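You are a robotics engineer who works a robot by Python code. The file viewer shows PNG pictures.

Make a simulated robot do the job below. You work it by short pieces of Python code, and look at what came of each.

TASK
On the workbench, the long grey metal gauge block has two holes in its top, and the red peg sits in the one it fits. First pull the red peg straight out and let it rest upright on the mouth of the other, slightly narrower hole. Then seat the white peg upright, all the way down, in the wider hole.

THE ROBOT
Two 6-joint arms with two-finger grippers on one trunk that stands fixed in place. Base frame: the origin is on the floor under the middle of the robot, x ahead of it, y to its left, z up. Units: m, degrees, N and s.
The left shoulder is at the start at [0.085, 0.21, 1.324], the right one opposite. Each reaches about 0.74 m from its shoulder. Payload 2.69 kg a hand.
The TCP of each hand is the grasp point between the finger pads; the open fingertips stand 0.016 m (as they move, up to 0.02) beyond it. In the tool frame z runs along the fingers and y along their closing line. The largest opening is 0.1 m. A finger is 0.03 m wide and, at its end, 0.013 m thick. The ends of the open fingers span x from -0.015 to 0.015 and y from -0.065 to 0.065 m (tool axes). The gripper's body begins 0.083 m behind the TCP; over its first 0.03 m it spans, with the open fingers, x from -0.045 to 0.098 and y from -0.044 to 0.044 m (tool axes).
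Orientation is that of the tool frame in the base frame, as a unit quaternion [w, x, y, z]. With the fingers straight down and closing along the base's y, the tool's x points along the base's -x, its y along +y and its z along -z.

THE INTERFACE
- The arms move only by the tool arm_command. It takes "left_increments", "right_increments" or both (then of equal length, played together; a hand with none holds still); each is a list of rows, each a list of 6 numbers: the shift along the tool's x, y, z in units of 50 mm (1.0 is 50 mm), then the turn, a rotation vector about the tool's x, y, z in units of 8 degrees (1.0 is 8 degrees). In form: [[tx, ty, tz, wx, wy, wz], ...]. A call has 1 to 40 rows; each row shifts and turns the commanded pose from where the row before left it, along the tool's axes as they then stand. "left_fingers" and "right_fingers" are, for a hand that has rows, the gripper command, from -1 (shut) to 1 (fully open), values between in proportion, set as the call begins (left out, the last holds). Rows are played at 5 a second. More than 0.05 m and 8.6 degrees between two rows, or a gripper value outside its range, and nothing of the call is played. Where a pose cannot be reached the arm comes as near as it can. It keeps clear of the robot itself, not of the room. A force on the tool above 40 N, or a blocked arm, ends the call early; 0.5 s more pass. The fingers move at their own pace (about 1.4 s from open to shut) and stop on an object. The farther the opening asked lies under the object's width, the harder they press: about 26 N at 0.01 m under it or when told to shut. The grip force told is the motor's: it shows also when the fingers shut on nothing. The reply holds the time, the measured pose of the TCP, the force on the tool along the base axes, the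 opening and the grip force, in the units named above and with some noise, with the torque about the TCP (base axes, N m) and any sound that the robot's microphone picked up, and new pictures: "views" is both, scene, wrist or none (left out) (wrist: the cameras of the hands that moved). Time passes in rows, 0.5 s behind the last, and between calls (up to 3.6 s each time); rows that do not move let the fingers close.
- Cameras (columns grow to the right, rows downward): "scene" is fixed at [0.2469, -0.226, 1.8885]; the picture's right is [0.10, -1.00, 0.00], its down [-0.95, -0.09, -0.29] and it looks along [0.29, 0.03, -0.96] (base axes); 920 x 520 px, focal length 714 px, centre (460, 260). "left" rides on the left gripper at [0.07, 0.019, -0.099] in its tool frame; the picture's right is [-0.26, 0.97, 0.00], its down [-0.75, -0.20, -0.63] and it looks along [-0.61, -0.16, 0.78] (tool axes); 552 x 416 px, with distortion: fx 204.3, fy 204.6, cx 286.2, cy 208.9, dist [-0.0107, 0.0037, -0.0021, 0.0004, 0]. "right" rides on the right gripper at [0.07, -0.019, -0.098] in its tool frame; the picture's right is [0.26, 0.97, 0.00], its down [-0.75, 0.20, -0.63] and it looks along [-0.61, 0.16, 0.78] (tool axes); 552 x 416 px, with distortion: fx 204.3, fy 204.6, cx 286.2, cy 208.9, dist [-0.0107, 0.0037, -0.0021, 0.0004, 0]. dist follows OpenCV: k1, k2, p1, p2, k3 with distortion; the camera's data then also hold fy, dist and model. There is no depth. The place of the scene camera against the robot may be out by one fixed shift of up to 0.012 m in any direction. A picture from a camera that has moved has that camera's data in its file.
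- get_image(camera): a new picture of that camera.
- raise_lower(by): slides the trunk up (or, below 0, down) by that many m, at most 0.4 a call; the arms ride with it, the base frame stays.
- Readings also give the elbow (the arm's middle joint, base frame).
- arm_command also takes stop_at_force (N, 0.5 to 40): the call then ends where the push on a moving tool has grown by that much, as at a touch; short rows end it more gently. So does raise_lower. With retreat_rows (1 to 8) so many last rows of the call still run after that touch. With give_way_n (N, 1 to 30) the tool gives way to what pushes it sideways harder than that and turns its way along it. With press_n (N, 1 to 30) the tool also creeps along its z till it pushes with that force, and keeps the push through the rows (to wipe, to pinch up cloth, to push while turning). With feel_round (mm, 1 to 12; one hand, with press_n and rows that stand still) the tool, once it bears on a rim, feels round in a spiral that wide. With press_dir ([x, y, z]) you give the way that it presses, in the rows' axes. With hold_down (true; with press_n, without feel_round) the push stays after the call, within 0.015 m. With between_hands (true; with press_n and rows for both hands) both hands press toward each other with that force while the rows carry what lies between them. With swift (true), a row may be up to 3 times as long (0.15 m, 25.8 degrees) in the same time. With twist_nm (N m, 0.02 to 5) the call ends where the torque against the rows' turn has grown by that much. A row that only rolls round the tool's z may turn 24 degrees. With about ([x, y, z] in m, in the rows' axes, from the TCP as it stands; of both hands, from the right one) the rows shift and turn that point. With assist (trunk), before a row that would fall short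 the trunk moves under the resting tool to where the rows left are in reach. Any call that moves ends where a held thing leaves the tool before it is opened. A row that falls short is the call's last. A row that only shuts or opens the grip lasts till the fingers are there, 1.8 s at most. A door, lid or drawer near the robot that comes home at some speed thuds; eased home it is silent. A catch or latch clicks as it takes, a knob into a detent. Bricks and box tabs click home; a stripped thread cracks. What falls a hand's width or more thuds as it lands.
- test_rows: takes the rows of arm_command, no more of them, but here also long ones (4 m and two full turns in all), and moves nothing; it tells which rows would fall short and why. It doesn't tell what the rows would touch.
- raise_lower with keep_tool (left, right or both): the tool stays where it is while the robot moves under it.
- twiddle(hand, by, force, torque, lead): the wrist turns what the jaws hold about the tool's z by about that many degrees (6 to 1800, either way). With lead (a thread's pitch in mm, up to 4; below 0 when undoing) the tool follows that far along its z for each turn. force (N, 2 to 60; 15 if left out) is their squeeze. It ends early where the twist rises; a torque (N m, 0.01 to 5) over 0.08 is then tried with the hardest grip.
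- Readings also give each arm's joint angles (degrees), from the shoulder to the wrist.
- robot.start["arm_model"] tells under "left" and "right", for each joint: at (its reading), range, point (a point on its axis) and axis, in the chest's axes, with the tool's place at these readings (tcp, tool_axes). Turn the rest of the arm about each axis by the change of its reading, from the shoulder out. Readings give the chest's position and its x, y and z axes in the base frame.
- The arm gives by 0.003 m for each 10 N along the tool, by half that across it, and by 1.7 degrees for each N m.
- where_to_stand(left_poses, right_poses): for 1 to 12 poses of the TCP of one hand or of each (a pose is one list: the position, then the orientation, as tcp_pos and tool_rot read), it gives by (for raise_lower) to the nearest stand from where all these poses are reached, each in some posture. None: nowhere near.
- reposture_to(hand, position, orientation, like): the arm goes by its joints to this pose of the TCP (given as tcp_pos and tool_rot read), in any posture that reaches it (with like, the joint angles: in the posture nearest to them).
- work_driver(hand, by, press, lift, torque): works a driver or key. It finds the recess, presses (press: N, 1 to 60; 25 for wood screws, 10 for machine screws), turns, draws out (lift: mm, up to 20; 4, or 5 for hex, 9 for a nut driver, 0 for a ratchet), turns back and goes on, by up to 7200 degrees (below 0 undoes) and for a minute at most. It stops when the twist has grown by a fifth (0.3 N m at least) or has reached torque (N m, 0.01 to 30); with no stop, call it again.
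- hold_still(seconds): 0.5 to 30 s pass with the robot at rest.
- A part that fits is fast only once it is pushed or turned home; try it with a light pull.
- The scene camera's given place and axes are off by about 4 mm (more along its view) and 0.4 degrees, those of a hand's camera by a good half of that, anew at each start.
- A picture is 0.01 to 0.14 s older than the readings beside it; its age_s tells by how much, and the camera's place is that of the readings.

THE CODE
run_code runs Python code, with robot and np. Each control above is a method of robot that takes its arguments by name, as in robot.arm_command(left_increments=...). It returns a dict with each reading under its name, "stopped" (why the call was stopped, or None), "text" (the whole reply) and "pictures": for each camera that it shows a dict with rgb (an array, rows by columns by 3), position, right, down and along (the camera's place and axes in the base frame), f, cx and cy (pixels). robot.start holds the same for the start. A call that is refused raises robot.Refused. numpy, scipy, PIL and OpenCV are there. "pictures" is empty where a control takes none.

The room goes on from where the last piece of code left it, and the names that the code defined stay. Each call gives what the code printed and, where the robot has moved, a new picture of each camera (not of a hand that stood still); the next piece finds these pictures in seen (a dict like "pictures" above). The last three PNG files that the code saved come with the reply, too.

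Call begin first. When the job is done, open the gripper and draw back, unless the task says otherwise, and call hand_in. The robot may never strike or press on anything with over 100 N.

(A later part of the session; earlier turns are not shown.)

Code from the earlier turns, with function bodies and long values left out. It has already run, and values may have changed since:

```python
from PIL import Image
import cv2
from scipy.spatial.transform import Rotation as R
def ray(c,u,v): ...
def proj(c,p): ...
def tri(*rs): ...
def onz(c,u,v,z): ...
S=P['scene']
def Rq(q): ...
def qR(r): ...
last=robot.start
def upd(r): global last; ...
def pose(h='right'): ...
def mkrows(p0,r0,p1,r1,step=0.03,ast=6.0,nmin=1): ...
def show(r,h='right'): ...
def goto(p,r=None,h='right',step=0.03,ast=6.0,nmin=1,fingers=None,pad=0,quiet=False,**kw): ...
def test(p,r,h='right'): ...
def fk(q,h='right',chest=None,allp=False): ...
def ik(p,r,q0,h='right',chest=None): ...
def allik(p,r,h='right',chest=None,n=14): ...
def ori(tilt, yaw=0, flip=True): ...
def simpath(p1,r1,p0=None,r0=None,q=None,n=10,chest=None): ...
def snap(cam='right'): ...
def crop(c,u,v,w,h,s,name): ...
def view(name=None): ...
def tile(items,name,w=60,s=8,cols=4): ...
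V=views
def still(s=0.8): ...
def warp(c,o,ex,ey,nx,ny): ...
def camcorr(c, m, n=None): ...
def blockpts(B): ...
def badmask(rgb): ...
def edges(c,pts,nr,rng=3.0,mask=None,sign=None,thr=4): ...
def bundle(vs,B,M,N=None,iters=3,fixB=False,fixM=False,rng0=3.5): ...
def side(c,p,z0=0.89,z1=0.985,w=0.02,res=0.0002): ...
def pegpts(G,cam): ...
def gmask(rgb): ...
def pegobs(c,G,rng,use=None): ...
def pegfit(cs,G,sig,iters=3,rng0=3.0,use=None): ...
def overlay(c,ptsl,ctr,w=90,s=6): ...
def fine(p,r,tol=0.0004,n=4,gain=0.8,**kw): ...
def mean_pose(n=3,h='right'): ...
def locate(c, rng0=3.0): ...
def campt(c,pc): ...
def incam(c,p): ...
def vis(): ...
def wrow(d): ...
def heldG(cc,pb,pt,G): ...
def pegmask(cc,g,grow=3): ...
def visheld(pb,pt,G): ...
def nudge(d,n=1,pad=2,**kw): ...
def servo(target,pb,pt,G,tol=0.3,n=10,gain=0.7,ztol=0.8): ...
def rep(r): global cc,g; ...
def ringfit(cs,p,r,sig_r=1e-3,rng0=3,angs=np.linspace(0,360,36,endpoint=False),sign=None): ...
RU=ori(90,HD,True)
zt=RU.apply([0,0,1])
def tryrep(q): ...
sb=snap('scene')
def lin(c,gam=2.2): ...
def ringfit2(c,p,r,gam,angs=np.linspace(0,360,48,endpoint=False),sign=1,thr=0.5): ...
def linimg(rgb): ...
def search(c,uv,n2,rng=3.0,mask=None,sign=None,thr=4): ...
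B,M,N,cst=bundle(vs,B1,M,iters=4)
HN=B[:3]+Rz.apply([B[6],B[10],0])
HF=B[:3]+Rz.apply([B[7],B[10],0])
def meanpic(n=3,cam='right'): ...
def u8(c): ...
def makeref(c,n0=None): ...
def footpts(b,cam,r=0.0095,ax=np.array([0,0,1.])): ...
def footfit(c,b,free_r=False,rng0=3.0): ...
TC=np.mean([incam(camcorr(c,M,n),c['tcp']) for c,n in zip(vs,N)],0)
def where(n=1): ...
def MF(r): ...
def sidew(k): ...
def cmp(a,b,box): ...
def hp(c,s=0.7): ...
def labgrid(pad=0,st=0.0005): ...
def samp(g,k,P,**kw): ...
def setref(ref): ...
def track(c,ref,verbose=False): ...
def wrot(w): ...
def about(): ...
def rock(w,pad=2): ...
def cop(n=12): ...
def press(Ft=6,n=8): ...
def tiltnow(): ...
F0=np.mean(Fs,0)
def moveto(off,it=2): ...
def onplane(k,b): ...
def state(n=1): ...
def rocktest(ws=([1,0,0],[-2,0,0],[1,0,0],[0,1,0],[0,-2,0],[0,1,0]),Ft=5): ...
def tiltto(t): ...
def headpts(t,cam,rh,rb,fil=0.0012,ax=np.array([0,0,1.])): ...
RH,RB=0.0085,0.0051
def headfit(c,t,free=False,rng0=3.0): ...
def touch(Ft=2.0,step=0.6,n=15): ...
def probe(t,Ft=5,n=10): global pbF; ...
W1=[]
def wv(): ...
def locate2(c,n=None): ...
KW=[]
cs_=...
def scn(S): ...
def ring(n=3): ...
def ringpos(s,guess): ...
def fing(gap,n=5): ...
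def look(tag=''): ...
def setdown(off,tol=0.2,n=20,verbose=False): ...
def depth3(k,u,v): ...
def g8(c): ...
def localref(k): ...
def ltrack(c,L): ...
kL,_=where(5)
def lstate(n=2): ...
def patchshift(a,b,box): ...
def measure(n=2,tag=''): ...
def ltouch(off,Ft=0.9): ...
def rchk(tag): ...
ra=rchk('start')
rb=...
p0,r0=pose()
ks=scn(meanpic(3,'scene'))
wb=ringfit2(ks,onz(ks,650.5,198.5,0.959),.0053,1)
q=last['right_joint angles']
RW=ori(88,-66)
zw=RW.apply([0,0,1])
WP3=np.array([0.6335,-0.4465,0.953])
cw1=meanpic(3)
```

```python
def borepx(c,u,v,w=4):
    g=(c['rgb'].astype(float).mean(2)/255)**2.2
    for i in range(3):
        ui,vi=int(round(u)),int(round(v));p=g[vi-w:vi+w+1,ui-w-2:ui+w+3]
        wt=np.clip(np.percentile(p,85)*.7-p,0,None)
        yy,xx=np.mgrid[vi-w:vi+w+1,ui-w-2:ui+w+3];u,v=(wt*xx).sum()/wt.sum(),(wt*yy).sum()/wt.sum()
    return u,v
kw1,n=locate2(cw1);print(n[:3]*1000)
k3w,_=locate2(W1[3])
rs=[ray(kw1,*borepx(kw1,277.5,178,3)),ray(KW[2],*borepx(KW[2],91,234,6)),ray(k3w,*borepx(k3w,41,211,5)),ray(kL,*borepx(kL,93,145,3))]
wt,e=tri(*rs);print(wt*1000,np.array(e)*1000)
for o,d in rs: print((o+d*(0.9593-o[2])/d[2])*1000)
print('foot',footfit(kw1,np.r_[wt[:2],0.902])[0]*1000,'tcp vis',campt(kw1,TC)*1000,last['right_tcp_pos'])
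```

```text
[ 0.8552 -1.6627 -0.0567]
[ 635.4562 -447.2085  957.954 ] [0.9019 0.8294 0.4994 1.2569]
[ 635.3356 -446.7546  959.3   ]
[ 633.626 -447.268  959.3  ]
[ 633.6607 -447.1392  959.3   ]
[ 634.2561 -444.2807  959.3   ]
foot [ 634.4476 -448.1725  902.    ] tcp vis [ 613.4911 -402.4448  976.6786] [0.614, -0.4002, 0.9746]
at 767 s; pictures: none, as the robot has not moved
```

```python
WT=np.array([0.6344,-0.4473,0.9593])
tgtW=np.r_[WT[:2],0.9535]
off=np.array(last['right_tcp_pos'])-campt(kw1,TC)
goto(tgtW+off-zw*0.035,RW,step=0.004,fingers=-0.3,stop_at_force=3)
goto(tgtW+off-zw*0.002,RW,step=0.004,pad=2,stop_at_force=3)
def whitepos():
    c=meanpic(3);k,n=locate2(c)
    u,v=proj(k,WT)[0];o,d=ray(k,*borepx(k,u,v,4));t=o+d*(0.9593-o[2])/d[2]
    f=footfit(k,np.r_[WT[:2],0.902])[0];tc=campt(k,TC)
    Rt=pose()[1]
    print('n',np.round(n[:3]*1000,1),'top',np.round(t*1000,1),'foot',np.round(f*1000,1),'tcp',np.round(tc*1000,1),'| in tool: top',np.round(Rt.inv().apply(t-tc)*1000,1),'foot',np.round(Rt.inv().apply(f-tc)*1000,1))
    return k,t,f,tc
k,t,f,tc=whitepos()
Image.fromarray(overlay(u8(k),[(footpts(f,k['position'])[0],(0,255,0)),(headpts(t,k['position'],RH,RB)[0],(255,0,255)),(np.array([tc+[0,0,z] for z in np.arange(-.05,.01,.003)]),(255,0,0))],f+[0,0,.03],w=130,s=7)).save('a.png')
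```

```text
t 769.2 stopped None pos [0.6197, -0.413, 0.9527] rot [0.377, 0.604, -0.393, 0.582] F [1.5, -0.5, -0.5] T [0.0, 0.0, -0.03] gap 0.0347 gf 0.1 J [43.7, 10.9, 0.0, 46.4, -75.6, -70.1, -89.6]
t 771.7 stopped None pos [0.6348, -0.4435, 0.9519] rot [0.377, 0.604, -0.392, 0.583] F [-0.3, 0.3, 0.3] T [-0.02, -0.02, 0.0] gap 0.0347 gf 0.0 J [47.3, 14.8, 0.0, 36.7, -74.9, -65.9, -84.0]
n [ 0.9 -1.7 -0. ] top [ 636.5 -446.   959.3] foot [ 635.2 -447.5  902. ] tcp [ 634.6 -443.9  953.7] | in tool: top [ 5.7 -0.9  2.4] foot [-51.5   1.    5.4]
at 772 s; pictures: scene, right, a.png
```

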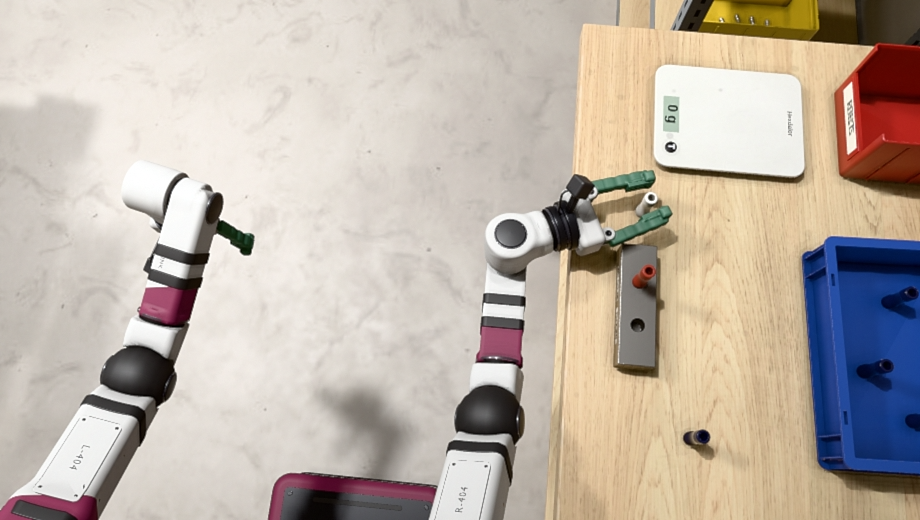

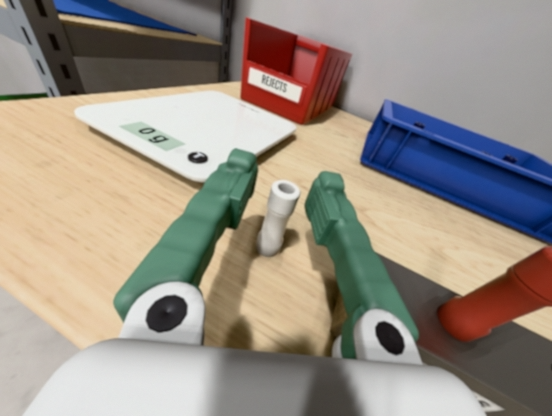

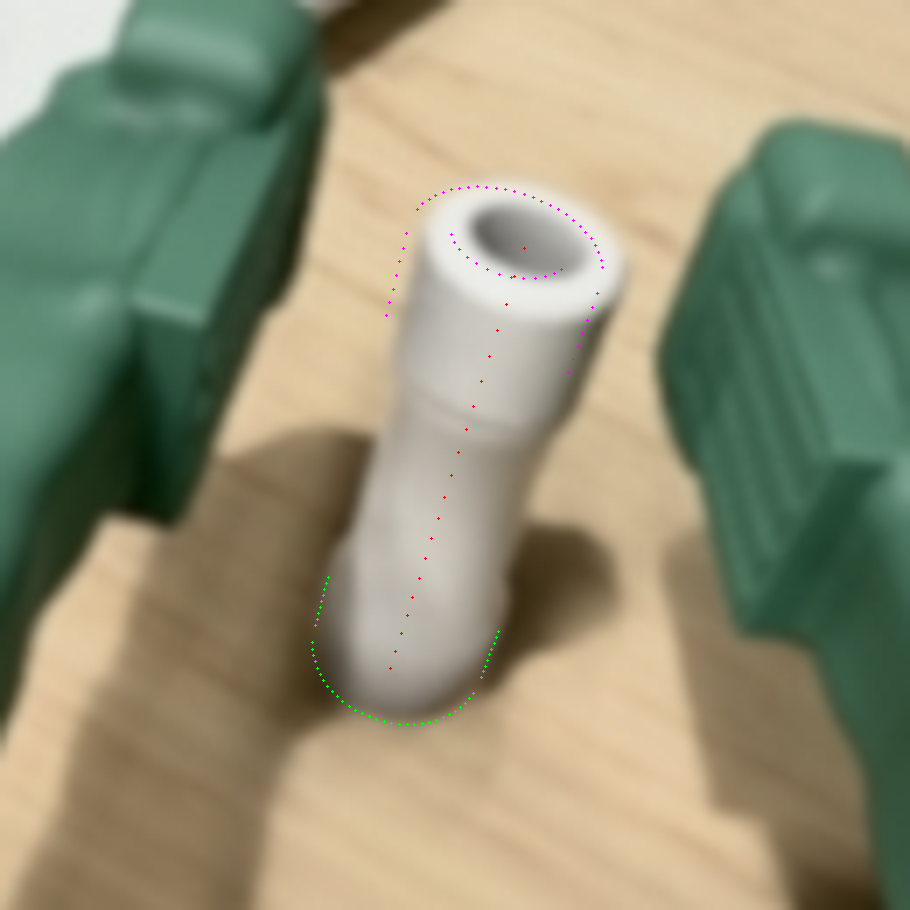

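```python
def tnudge(d,**kw): return nudge(pose()[1].apply(np.array(d,float)),**kw)
tnudge([0,0.8,4.2],n=3,stop_at_force=3)
def wring():
    s=ring(3);t=np.array([0.6364,-0.4482,0.959]);bo=ringfit2(s,t,.0051,1);bo=ringfit2(s,np.r_[bo[:2],t[2]],.0051,1);return bo[:2]*1000
def wlook(tag):
    k,n=locate2(meanpic(3));f=footfit(k,np.r_[WT[:2],0.902])[0];t=headfit(k,np.r_[f[:2],0.9596])[0];tc=campt(k,TC);Rt=pose()[1]
    print(tag,'ring',np.round(wring(),2),'in tool: top',np.round(Rt.inv().apply(t-tc)*1000,1),'foot',np.round(Rt.inv().apply(f-tc)*1000,1),last['right_finger_gap'],last['right_finger_force'],MF(last))
    return k,f,t
fing(0.02);kwf,fwf,twf=wlook('20')
```

```text
20 ring [ 636.28 -448.22] in tool: top [ 6.2 -0.6 -2.2] foot [-51.4  -0.3   0.7] 0.0195 0.1 [ 0.26  0.12 -0.13]
at 774 s; pictures: scene, right
```

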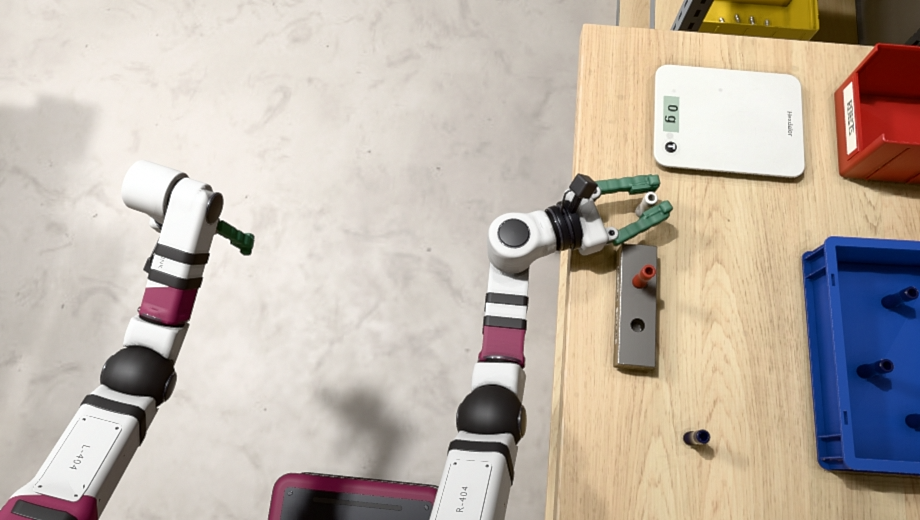

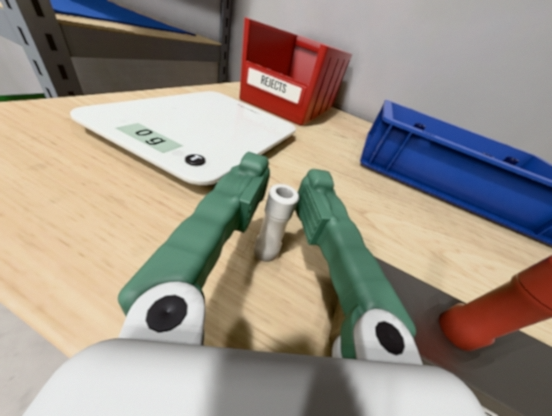

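```python
fing(0.0135);wlook('13.5')
fing(0.0100);wlook('10')
fing(0.003);kw2,fw2,tw2=wlook('3');print(np.round(np.degrees((pose()[1]*RW.inv()).as_rotvec()),2))
Image.fromarray(np.hstack([overlay(u8(kk),[(footpts(fwf,kk['position'])[0],(0,255,0)),(headpts(twf,kk['position'],RH,RB)[0],(255,0,255))],fwf+[0,0,.03],w=110,s=7) for kk in (kwf,kw2)])).save('a.png')
```

```text
13.5 ring [ 636.2  -448.21] in tool: top [ 6.6 -0.9 -2.3] foot [-50.9  -0.9   0.7] 0.0132 0.1 [ 0.15 -0.06  0.06]
10 ring [ 636.24 -448.24] in tool: top [ 5.6  0.1 -1.2] foot [-51.9  -0.7   1.3] 0.0103 0.3 [-0.11 -0.21 -0.17]
3 ring [ 636.41 -448.26] in tool: top [ 5.5  0.1 -1. ] foot [-52.1  -0.2   1.4] 0.0103 14.5 [-0.05  0.04  0.06]
[0.16 0.02 0.08]
at 779 s; pictures: scene, right, a.png
```

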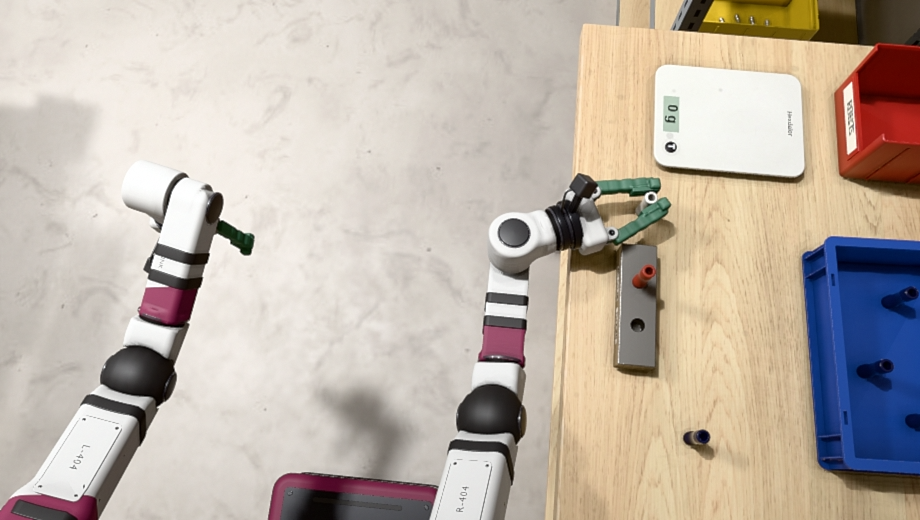

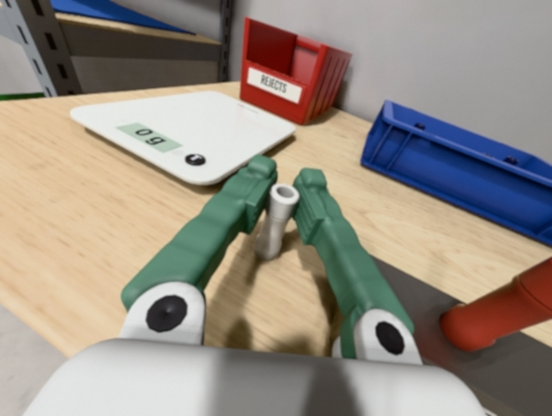

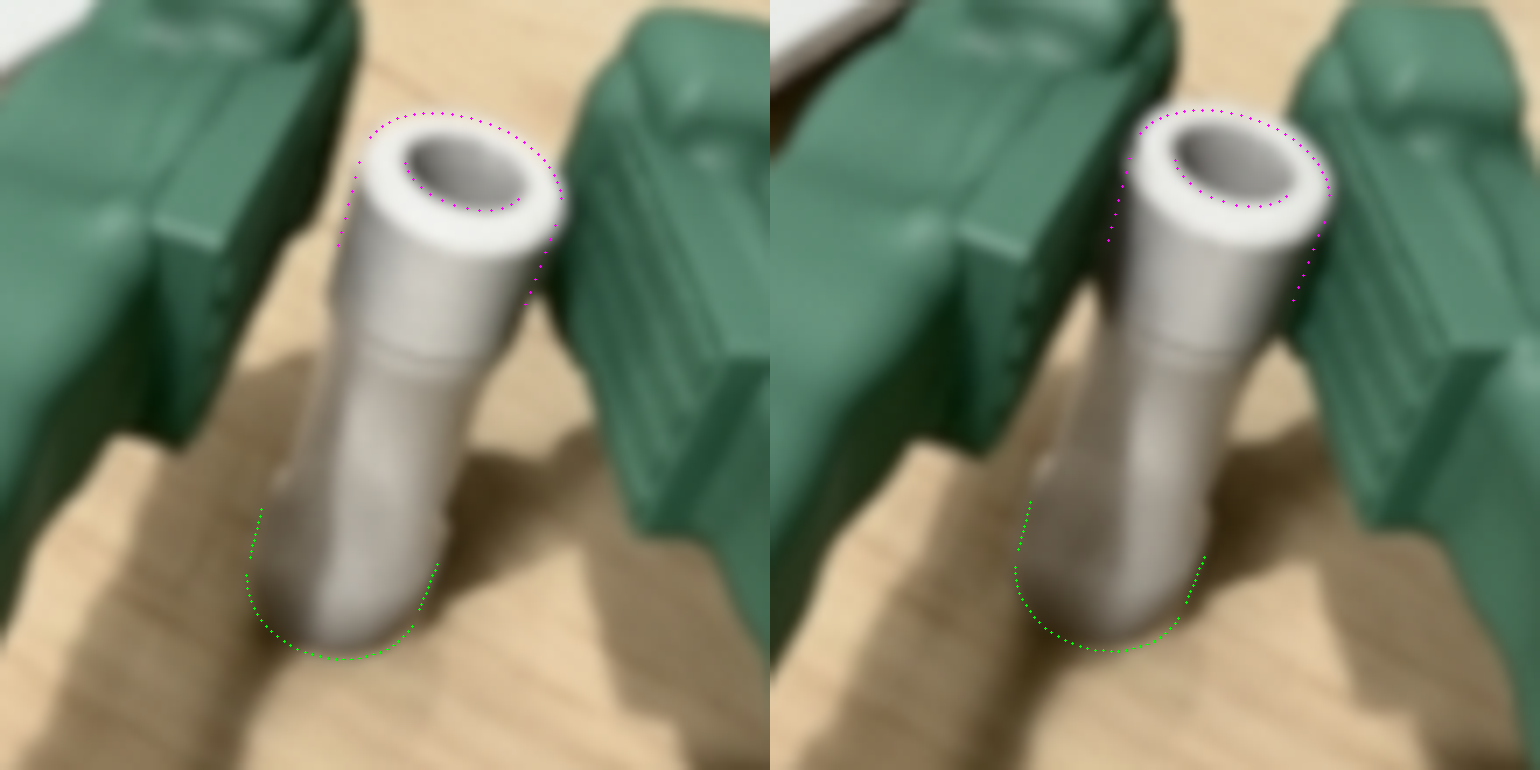

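```python
pg,rg=pose();RWH=R.from_euler('z',-19,degrees=True)*rg;zh=RWH.apply([0,0,1])
pbW=incam(kw2,np.r_[fw2[:2],0.902]);ptW=incam(kw2,tw2)
goto(pg+[0,0,0.055],rg,step=0.005,quiet=True)
goto(pg+[0,0,0.055]-zw*0.09,rg,step=0.012,quiet=True)
hov=np.r_[HN[:2]+[0,0.002],pg[2]+0.032+0.024]
goto(hov-zh*0.075,RWH,step=0.014,quiet=True)
goto(hov,RWH,step=0.008,pad=2,stop_at_force=4);print(last['right_elbow'])
still();cw=meanpic(3);k,n=locate2(cw);print(n[:3]*1000)
b=campt(k,pbW);fb=footfit(k,b);hn=ringfit2(k,HN,.0099,1)
print('pred',(b-HN)*1000,'fit',(fb[0]-HN)*1000,fb[2],'hole',(hn-np.r_[HN[:2],0])*1000,'top',(campt(k,ptW)-HN)*1000,(headfit(k,campt(k,ptW))[0]-HN)*1000)
Image.fromarray(overlay(u8(k),[(footpts(fb[0],k['position'])[0],(0,255,0)),(headpts(campt(k,ptW),k['position'],RH,RB)[0],(255,0,255)),(blockpts(B)[0],(255,255,0))],b+[0,0,.0],w=170,s=6)).save('a.png')
rchk('red')
```

```text
t 789.7 stopped None pos [0.4608, -0.4367, 1.0075] rot [0.467, 0.532, -0.487, 0.511] F [-1.1, 0.0, -0.3] T [0.0, 0.01, -0.02] gap 0.0103 gf 13.9 J [29.3, 11.8, 0.0, 87.4, -75.7, -94.2, -115.3]
[0.2418, -0.2558, 0.8883]
[-0.5368 -1.3341 -0.3126]
pred [ 1.0172  3.7067 23.0447] fit [ 1.2496  3.0218 23.0447] 0.1344285780800786 hole [0.3488 0.497  9.9724] top [ 0.4673  3.736  80.6439] [ 0.4551  3.6818 80.6439]
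red 790.5 [0.16 0.19] 0.0103
at 791 s; pictures: scene, right, a.png
```

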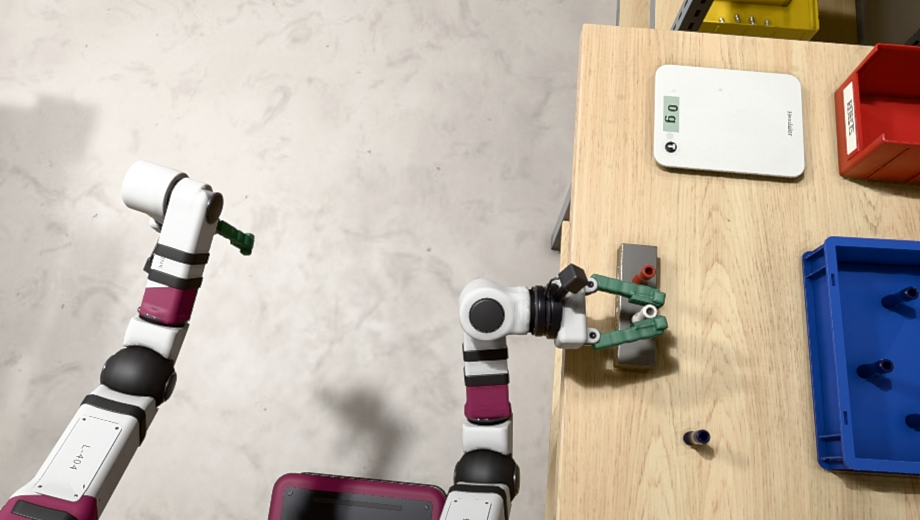

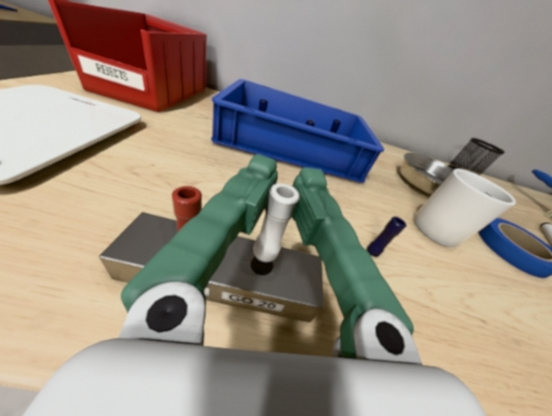

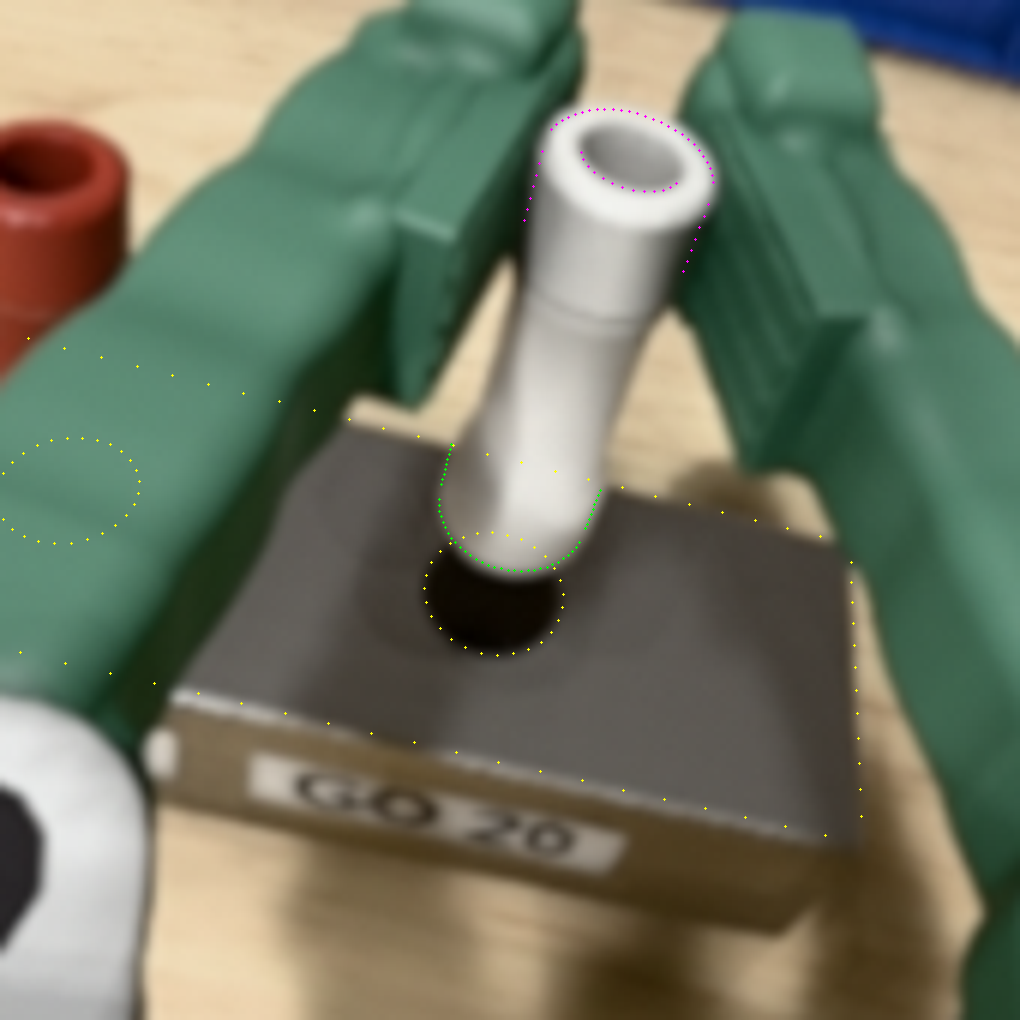

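```python
def about(): return list(map(float,pose()[1].inv().apply([0,-0.001,-0.052])))
pbW=incam(k,(b+fb[0]+[0,.0006,0])/2)
rock([0,0.5,0])
def wstate(n=2,full=False):
    c=meanpic(n);c0=camcorr(c,M)
    m=np.zeros(c['rgb'].shape[:2],np.uint8);uv=proj(c0,np.r_[footpts(campt(c0,pbW),c0['position'])[0],headpts(campt(c0,ptW),c0['position'],RH,RB)[0]])
    cv2.fillConvexPoly(m,cv2.convexHull(np.round(uv).astype(np.int32)),1);c['mask']=cv2.dilate(m,np.ones((7,7),np.uint8))>0
    k,n_=locate2(c,np.array([-.0005,-.0013,-.0003,0,0,0]));b=campt(k,pbW);t=campt(k,ptW)
    return k,b,t
HW=HN+np.array([0.2,0.3,0])/1000
for h_ in (12,5,3):
    k,b,t=wstate();nudge((HW+[0,0,h_/1000]-b)*1000,n=3,stop_at_force=3)
    k,b,t=wstate();print(np.round((b-HW)*1000,2),'fit',np.round((footfit(k,b)[0]-b)*1000,2),'lean',np.round((t-b)*1000,2),'hole arc',np.round((ringfit2(k,HN,.0099,1,angs=np.linspace(5,175,24))-np.r_[HW[:2],0])*1000,2),MF(last))
sw=ring(3);tw=np.r_[b[:2],b[2]+.0565];bo=ringfit2(sw,tw,.0051,1);print('scene top',(bo[:2]-HN[:2])*1000)
Image.fromarray(overlay(u8(k),[(footpts(b,k['position'])[0],(0,255,0)),(blockpts(B)[0],(255,255,0))],b+[0,0,.0],w=110,s=9)).save('a.png')
```

```text
[ 0.13  0.01 11.99] fit [ 0.07 -0.72  0.  ] lean [-0.22  0.5  57.6 ] hole arc [0.22 0.08 9.96] [ 0.31  0.38 -0.61]
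[ 0.37 -0.21  4.7 ] fit [ 0.06 -0.8   0.  ] lean [-0.18  0.45 57.6 ] hole arc [0.33 0.18 9.9 ] [ 0.05 -0.22 -0.11]
[-0.17 -0.51  2.56] fit [ 0.15 -0.78  0.  ] lean [-0.21  0.55 57.6 ] hole arc [ 0.49  0.1  10.08] [ 0.14 -0.24 -0.17]
scene top [-0.8302  0.1104]
at 795 s; pictures: scene, right, a.png
```

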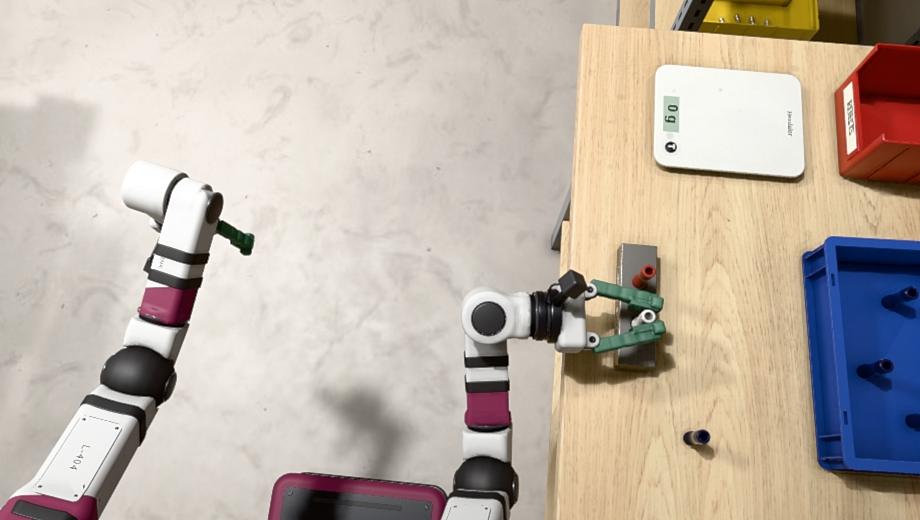

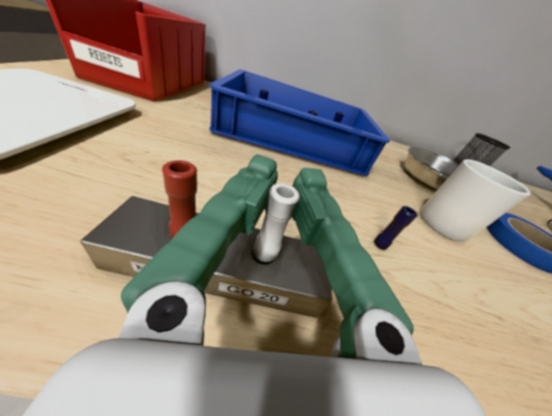

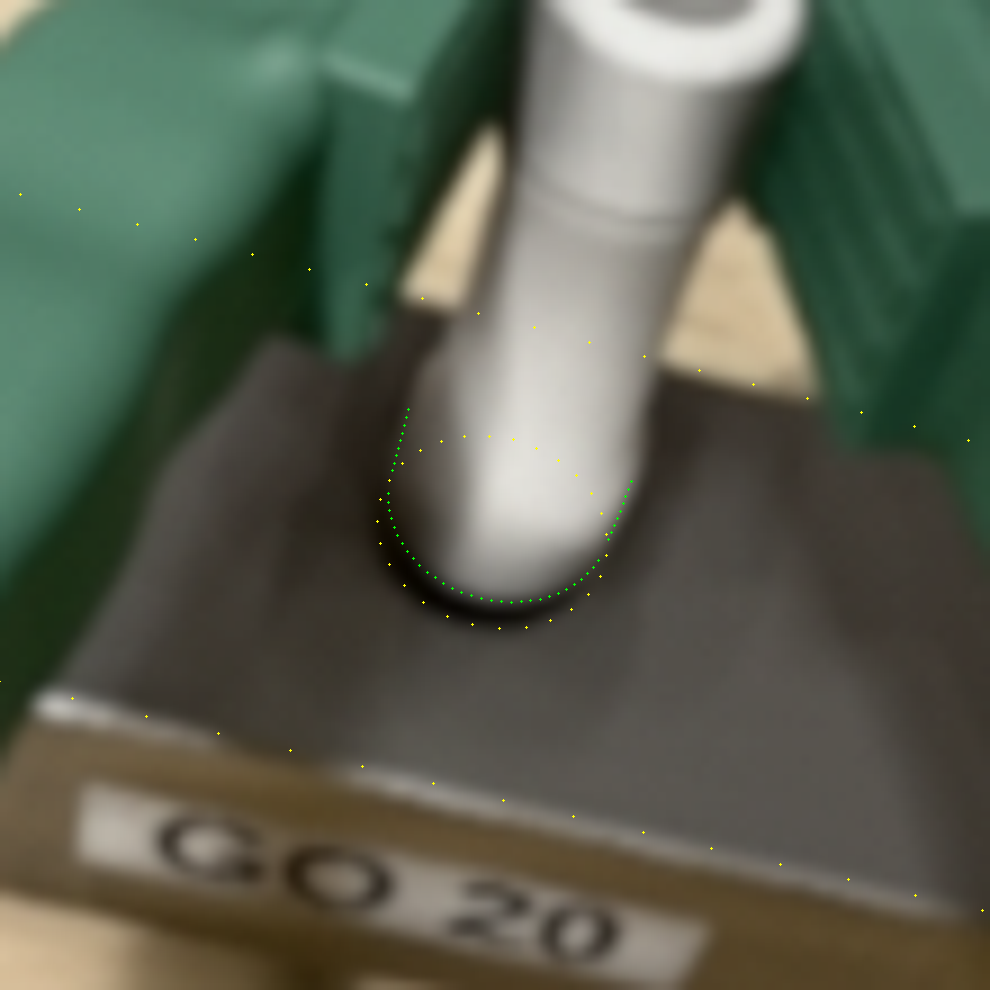

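```python
HW=HN+np.array([0.45,0.4,0])/1000
z0=last['right_tcp_pos'][2]-(b[2]-HW[2])
for i in range(30):
    k,b,t=wstate(1);e=(HW-b)*1000;F=MF(last)-F0;depth=e[2]
    print('depth %.1f'%depth,'by reading %.1f'%((z0-last['right_tcp_pos'][2])*1000),'off',np.round(-e[:2],2),'F',np.round(F,1),last['stopped'])
    if F[2]>2.5 or depth>27:break
    lat=np.clip(e[:2]*0.5,-.4,.4)*(1 if depth<4 else 0.4)+np.where(np.abs(F[:2])>0.6,F[:2]*0.15,0)
    st=1.0 if depth<4 else 2.0
    nudge([lat[0],lat[1],-st],n=2,pad=3,stop_at_force=4)
    if 'right_mean force' not in last: still(0.6)
rchk('red')
```

```text
depth -2.6 by reading -2.6 off [-0.42 -0.6 ] F [ 0.1 -0.2 -0. ] None
depth -2.3 by reading -0.6 off [ 0.02 -0.02] F [-0.1  0.   0.1] None
depth -2.4 by reading -0.7 off [-0.02 -0.1 ] F [-0.  -0.1 -0.2] None
depth -0.8 by reading -0.8 off [0.39 0.13] F [-0.  -0.2  0.1] None
depth 0.4 by reading 2.5 off [ 0.97 -0.91] F [ 0.3 -0.  -0. ] None
depth 1.4 by reading 3.6 off [-0.16  0.03] F [ 1.1 -0.5  1.9] None
depth 3.6 by reading 4.1 off [ 1.08 -1.46] F [-0.2 -0.3  0.1] None
depth 4.0 by reading 4.7 off [-0.2  -0.01] F [ 0.9 -1.   0.2] None
depth 5.8 by reading 5.8 off [ 0.65 -1.42] F [ 2.  -1.6  0.8] None
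depth 7.9 by reading 8.5 off [ 0.71 -0.81] F [ 0.5 -1.6  0.6] None
depth 11.8 by reading 10.8 off [ 2.57 -2.57] F [ 0.7 -1.5  0.6] None
depth 11.7 by reading 12.5 off [0.17 0.01] F [-0.2 -0.2  0.2] None
depth 13.3 by reading 14.7 off [-0.18 -0.1 ] F [ 2.  -0.1  0.9] None
depth 16.1 by reading 17.2 off [ 0.19 -0.34] F [-0.2  0.3 -0.1] None
depth 18.1 by reading 17.8 off [ 0.12 -0.05] F [ 1.  -0.2  0.4] None
depth 19.2 by reading 20.8 off [-0.05  0.28] F [ 2.7 -1.2  0.8] None
depth 20.9 by reading 21.9 off [ 0.36 -0.06] F [-0.1 -0.3 -0.1] None
depth 24.2 by reading 24.3 off [ 0.49 -0.26] F [ 0. -0.  0.] None
depth 25.3 by reading 27.0 off [ 0.74 -0.44] F [ 0.2 -0.2  2. ] None
depth 25.3 by reading 25.5 off [ 0.21 -0.14] F [ 0.6 -0.8  5.8] None
red 817.8 [0.11 0.17] 0.0103
at 818 s; pictures: scene, right
```

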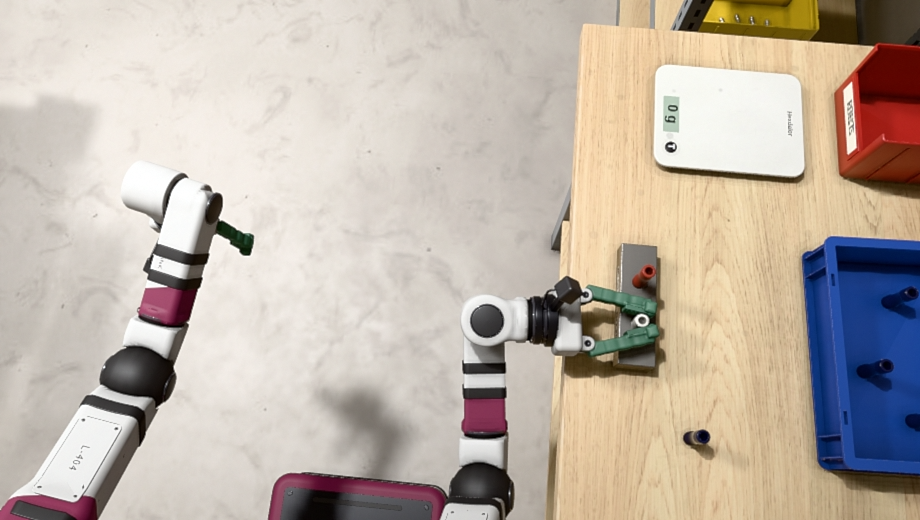

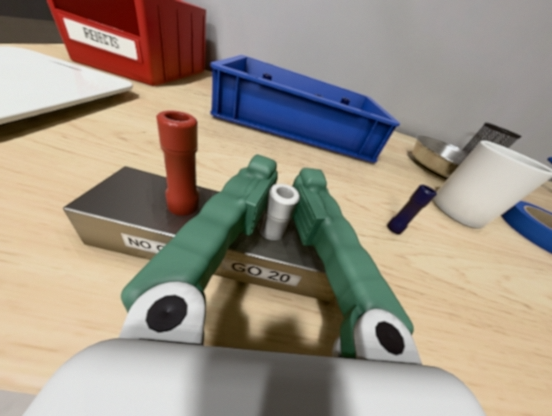

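```python
print('bearing point from TCP, mm',*cop(6),last['right_torque'],last['right_tcp_pos'])
kb,b,t=wstate(3);print('top',(t-HN)*1000,'fit',(headfit(kb,t)[0]-HN)*1000)
nudge([0,0,0.6],pad=3);print(MF(last))
ka0,_,_=wstate(3)
fing(0.016,4);show(last);fing(0.03,4);show(last)
ka,b2,t2=wstate(3);print('top held',(headfit(ka0,t)[0]-HN)*1000,'top free',(headfit(ka,t)[0]-HN)*1000)
rchk('red')
```

```text
bearing point from TCP, mm [-2.2649  4.4948] [ 0.6108 -0.6462  5.5567] [0.0, 0.0, 0.02] [0.4589, -0.4377, 0.9602]
top [ 0.21    1.0162 32.358 ] fit [ 0.1857  1.6813 32.358 ]
[ 0.68 -0.93  5.3 ]
t 823.3 stopped None pos [0.4593, -0.4383, 0.96] rot [0.471, 0.532, -0.484, 0.511] F [0.0, 0.7, 0.2] T [0.0, 0.02, 0.04] gap 0.0153 gf 0.0 J [25.0, 10.1, 0.0, 81.7, -77.2, -91.5, -106.0]
t 824.7 stopped None pos [0.4595, -0.4383, 0.9599] rot [0.471, 0.532, -0.484, 0.511] F [0.3, 0.6, -0.8] T [-0.01, 0.0, 0.01] gap 0.0294 gf 0.0 J [25.0, 10.1, 0.0, 81.7, -77.2, -91.5, -105.9]
top held [ 0.1977  1.7117 32.358 ] top free [ 1.2118  2.4729 32.358 ]
red 824.7 [0.11 0.18] 0.0294
at 825 s; pictures: scene, right
```

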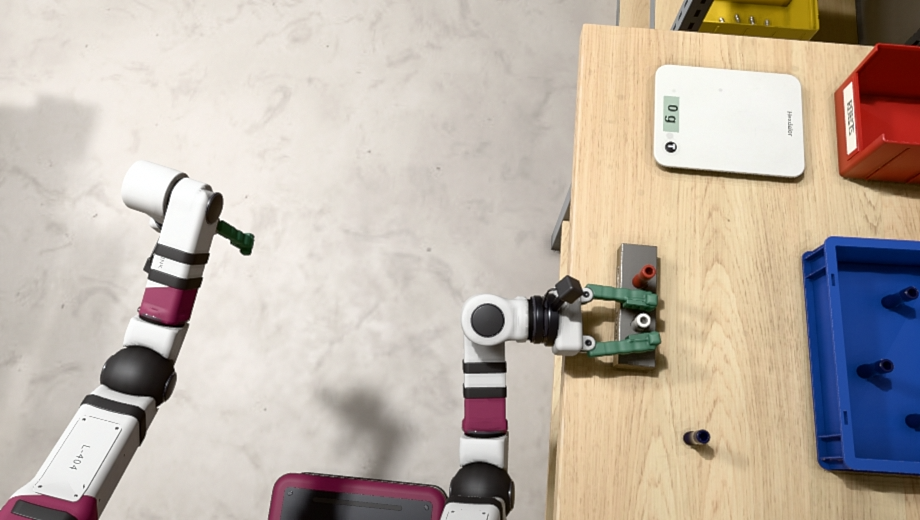

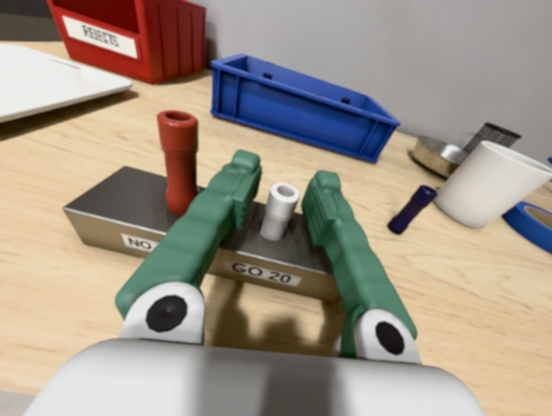

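```python
p0,r0=pose();fing(0.04,3)
goto(p0-zh*0.05+[0,0,0.003],r0,step=0.005,stop_at_force=4,quiet=True)
goto([0.482,-0.335,0.985],RU,step=0.01,pad=2,fingers=1.0)
still();cf=meanpic(4);kf,n=locate2(cf)
for nm,H_,hs in (('red',HF,np.arange(.052,.062,.001)),('white',HN,np.arange(.027,.037,.001))):
    ts=[headfit(kf,H_+[0,0,h])[0] for h in hs];ys=np.array([t[1]-H_[1] for t in ts]);j=np.argmin(np.abs(ys))
    print(nm,'top above block',hs[j]*1000,'xy',(ts[j]-H_)[:2]*1000)
sf=ring(4);rchk('red')
print('white top by scene',(ringfit2(sf,HN+[0,0,.031],.0051,1)[:2]-HN[:2])*1000)
# floor of the empty wide hole in early views
ims=[]
for i in (6,7,0):
    k=locate2(V[i])[0];im=overlay(u8(k),[(HN+[0,0,-.0255]+.01*cs_,(0,255,255)),(HN+[0,0,-.032]+.01*cs_,(255,0,255)),(HN+.01*cs_,(255,255,0))],HN,w=40,s=14);ims.append(im)
Image.fromarray(np.hstack(ims)).save('b.png')
crop(u8(cf),150,110,260,180,5,'a.png')
```

```text
t 830.7 stopped None pos [0.4814, -0.3345, 0.9861] rot [0.478, 0.521, -0.479, 0.52] F [-0.1, -0.9, 0.2] T [0.0, -0.01, 0.0] gap 0.0998 gf 0.1 J [33.2, -3.8, 0.0, 75.2, -92.3, -96.0, -106.9]
red top above block 54.0 xy [0.7867 0.1839]
white top above block 28.0 xy [-0.4495  0.028 ]
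red 831.5 [0.12 0.18] 0.0998
white top by scene [-0.3658 -0.7543]
at 831 s; pictures: scene, right, b.png, a.png
```

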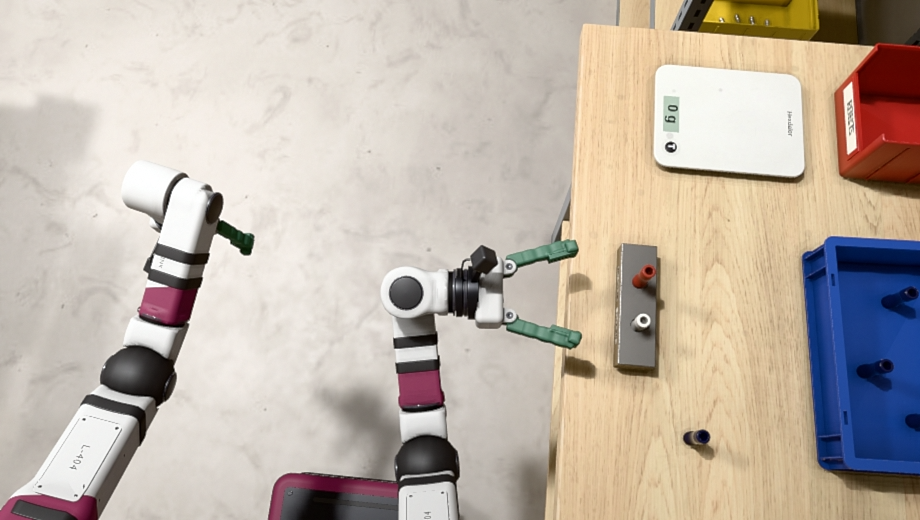

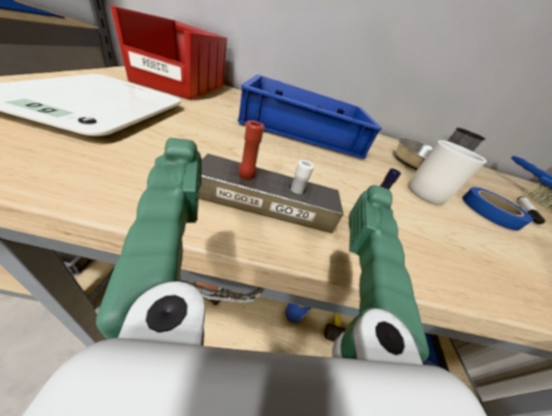

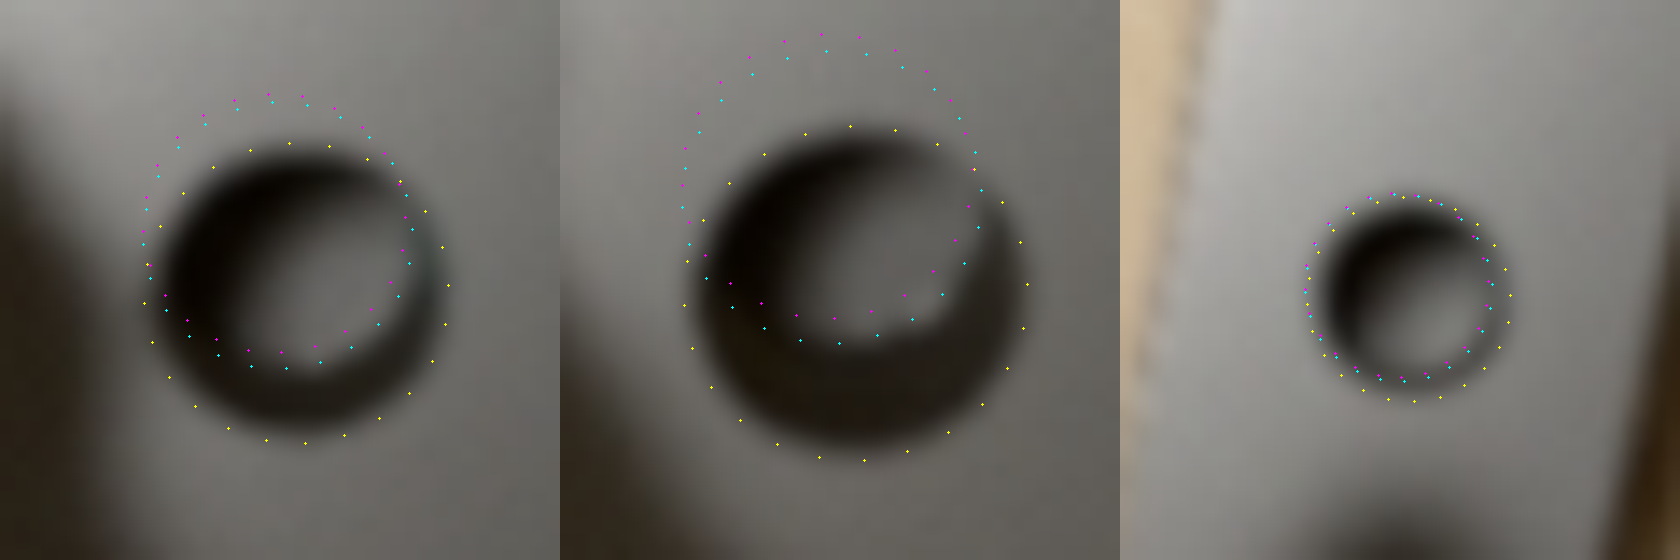

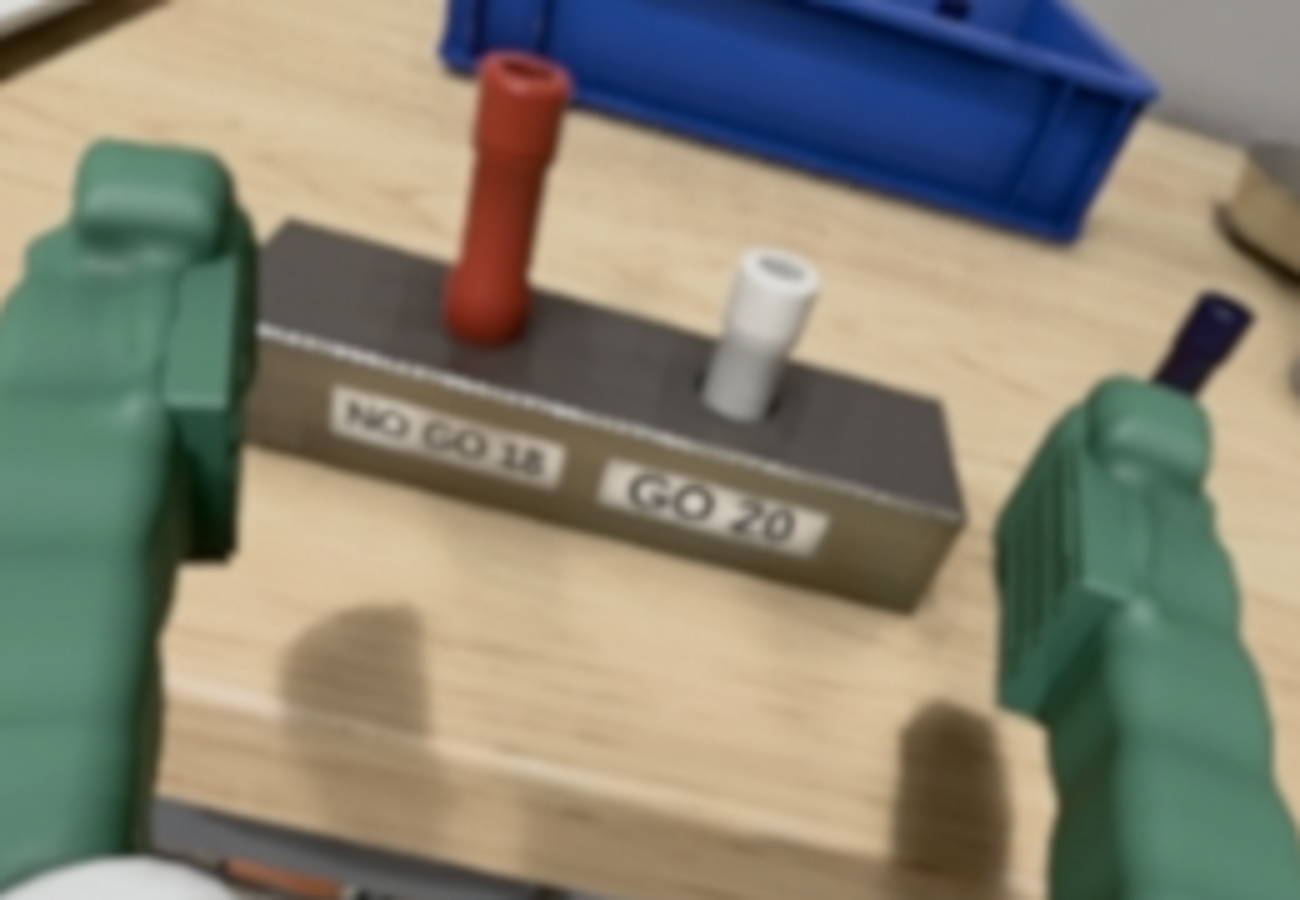

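```python
p0,r0=pose()
goto(p0+[0,0.04,0.05],RU,step=0.012,pad=1)
still(20);rchk('red')
sf2=ring(4);print('white',(ringfit2(sf2,HN+[0,0,.031],.0051,1)[:2]-HN[:2])*1000)
for nm,box in (('scale',(650,60,806,182)),('crate',(800,236,900,300)),('bin',(832,42,918,184))):print(nm,cmp(S,sf2,box))
print('dark peg',cmp(sb,sf2,(680,424,716,452)),'block end',cmp(sb,sf2,(605,345,662,380)))
tile([(u8(sf2),640,305)],'a.png',w=150,s=6,cols=1)
```

```text
t 833.0 stopped None pos [0.4809, -0.2948, 1.0351] rot [0.477, 0.518, -0.479, 0.524] F [-0.1, -0.2, 0.0] T [0.01, 0.01, -0.02] gap 0.0998 gf 0.0 J [39.4, -8.2, 0.0, 77.0, -97.2, -98.6, -114.3]
red 853.0 [0.11 0.17] 0.0998
white [-0.375  -0.7476]
scale [ 0.0007 -0.0178]
crate [ 0.0023 -0.0031]
bin [-0.0028 -0.001 ]
dark peg [-0.0007  0.0015] block end [-0.2237  0.1586]
at 853 s; pictures: scene, right, a.png
```

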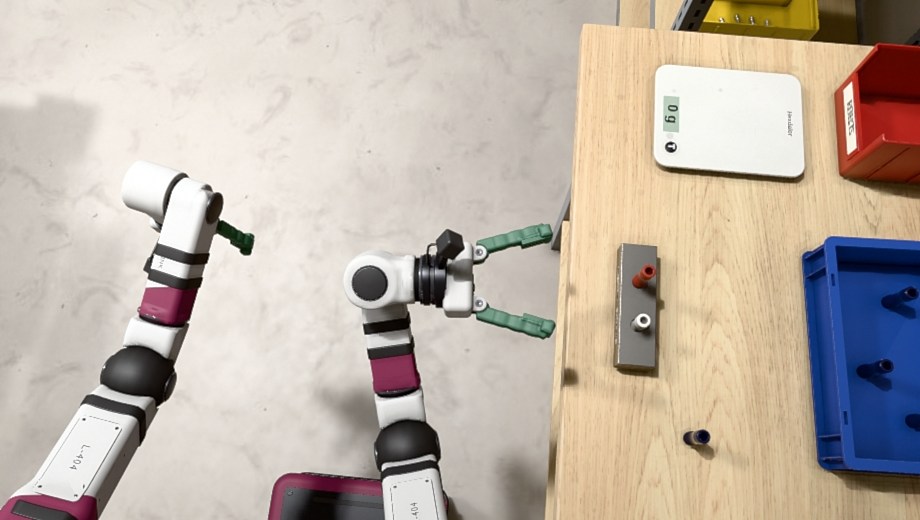

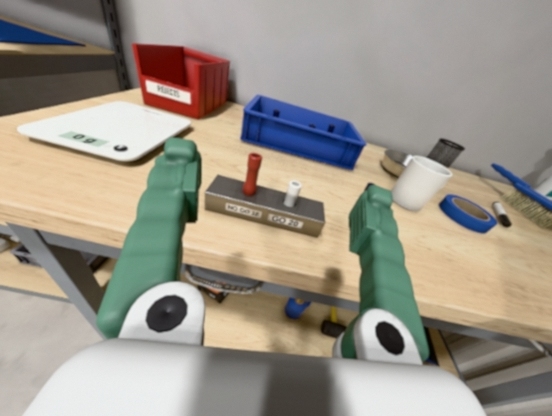

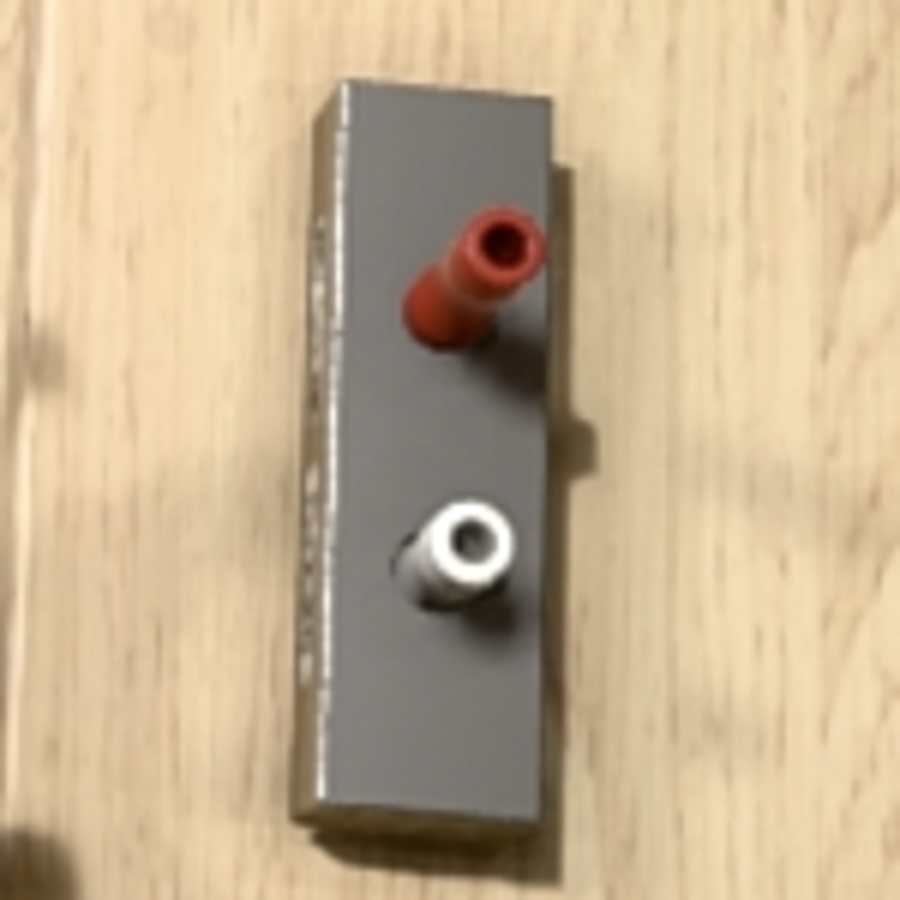

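Request:
hand_in()

```text
Handed in.
```

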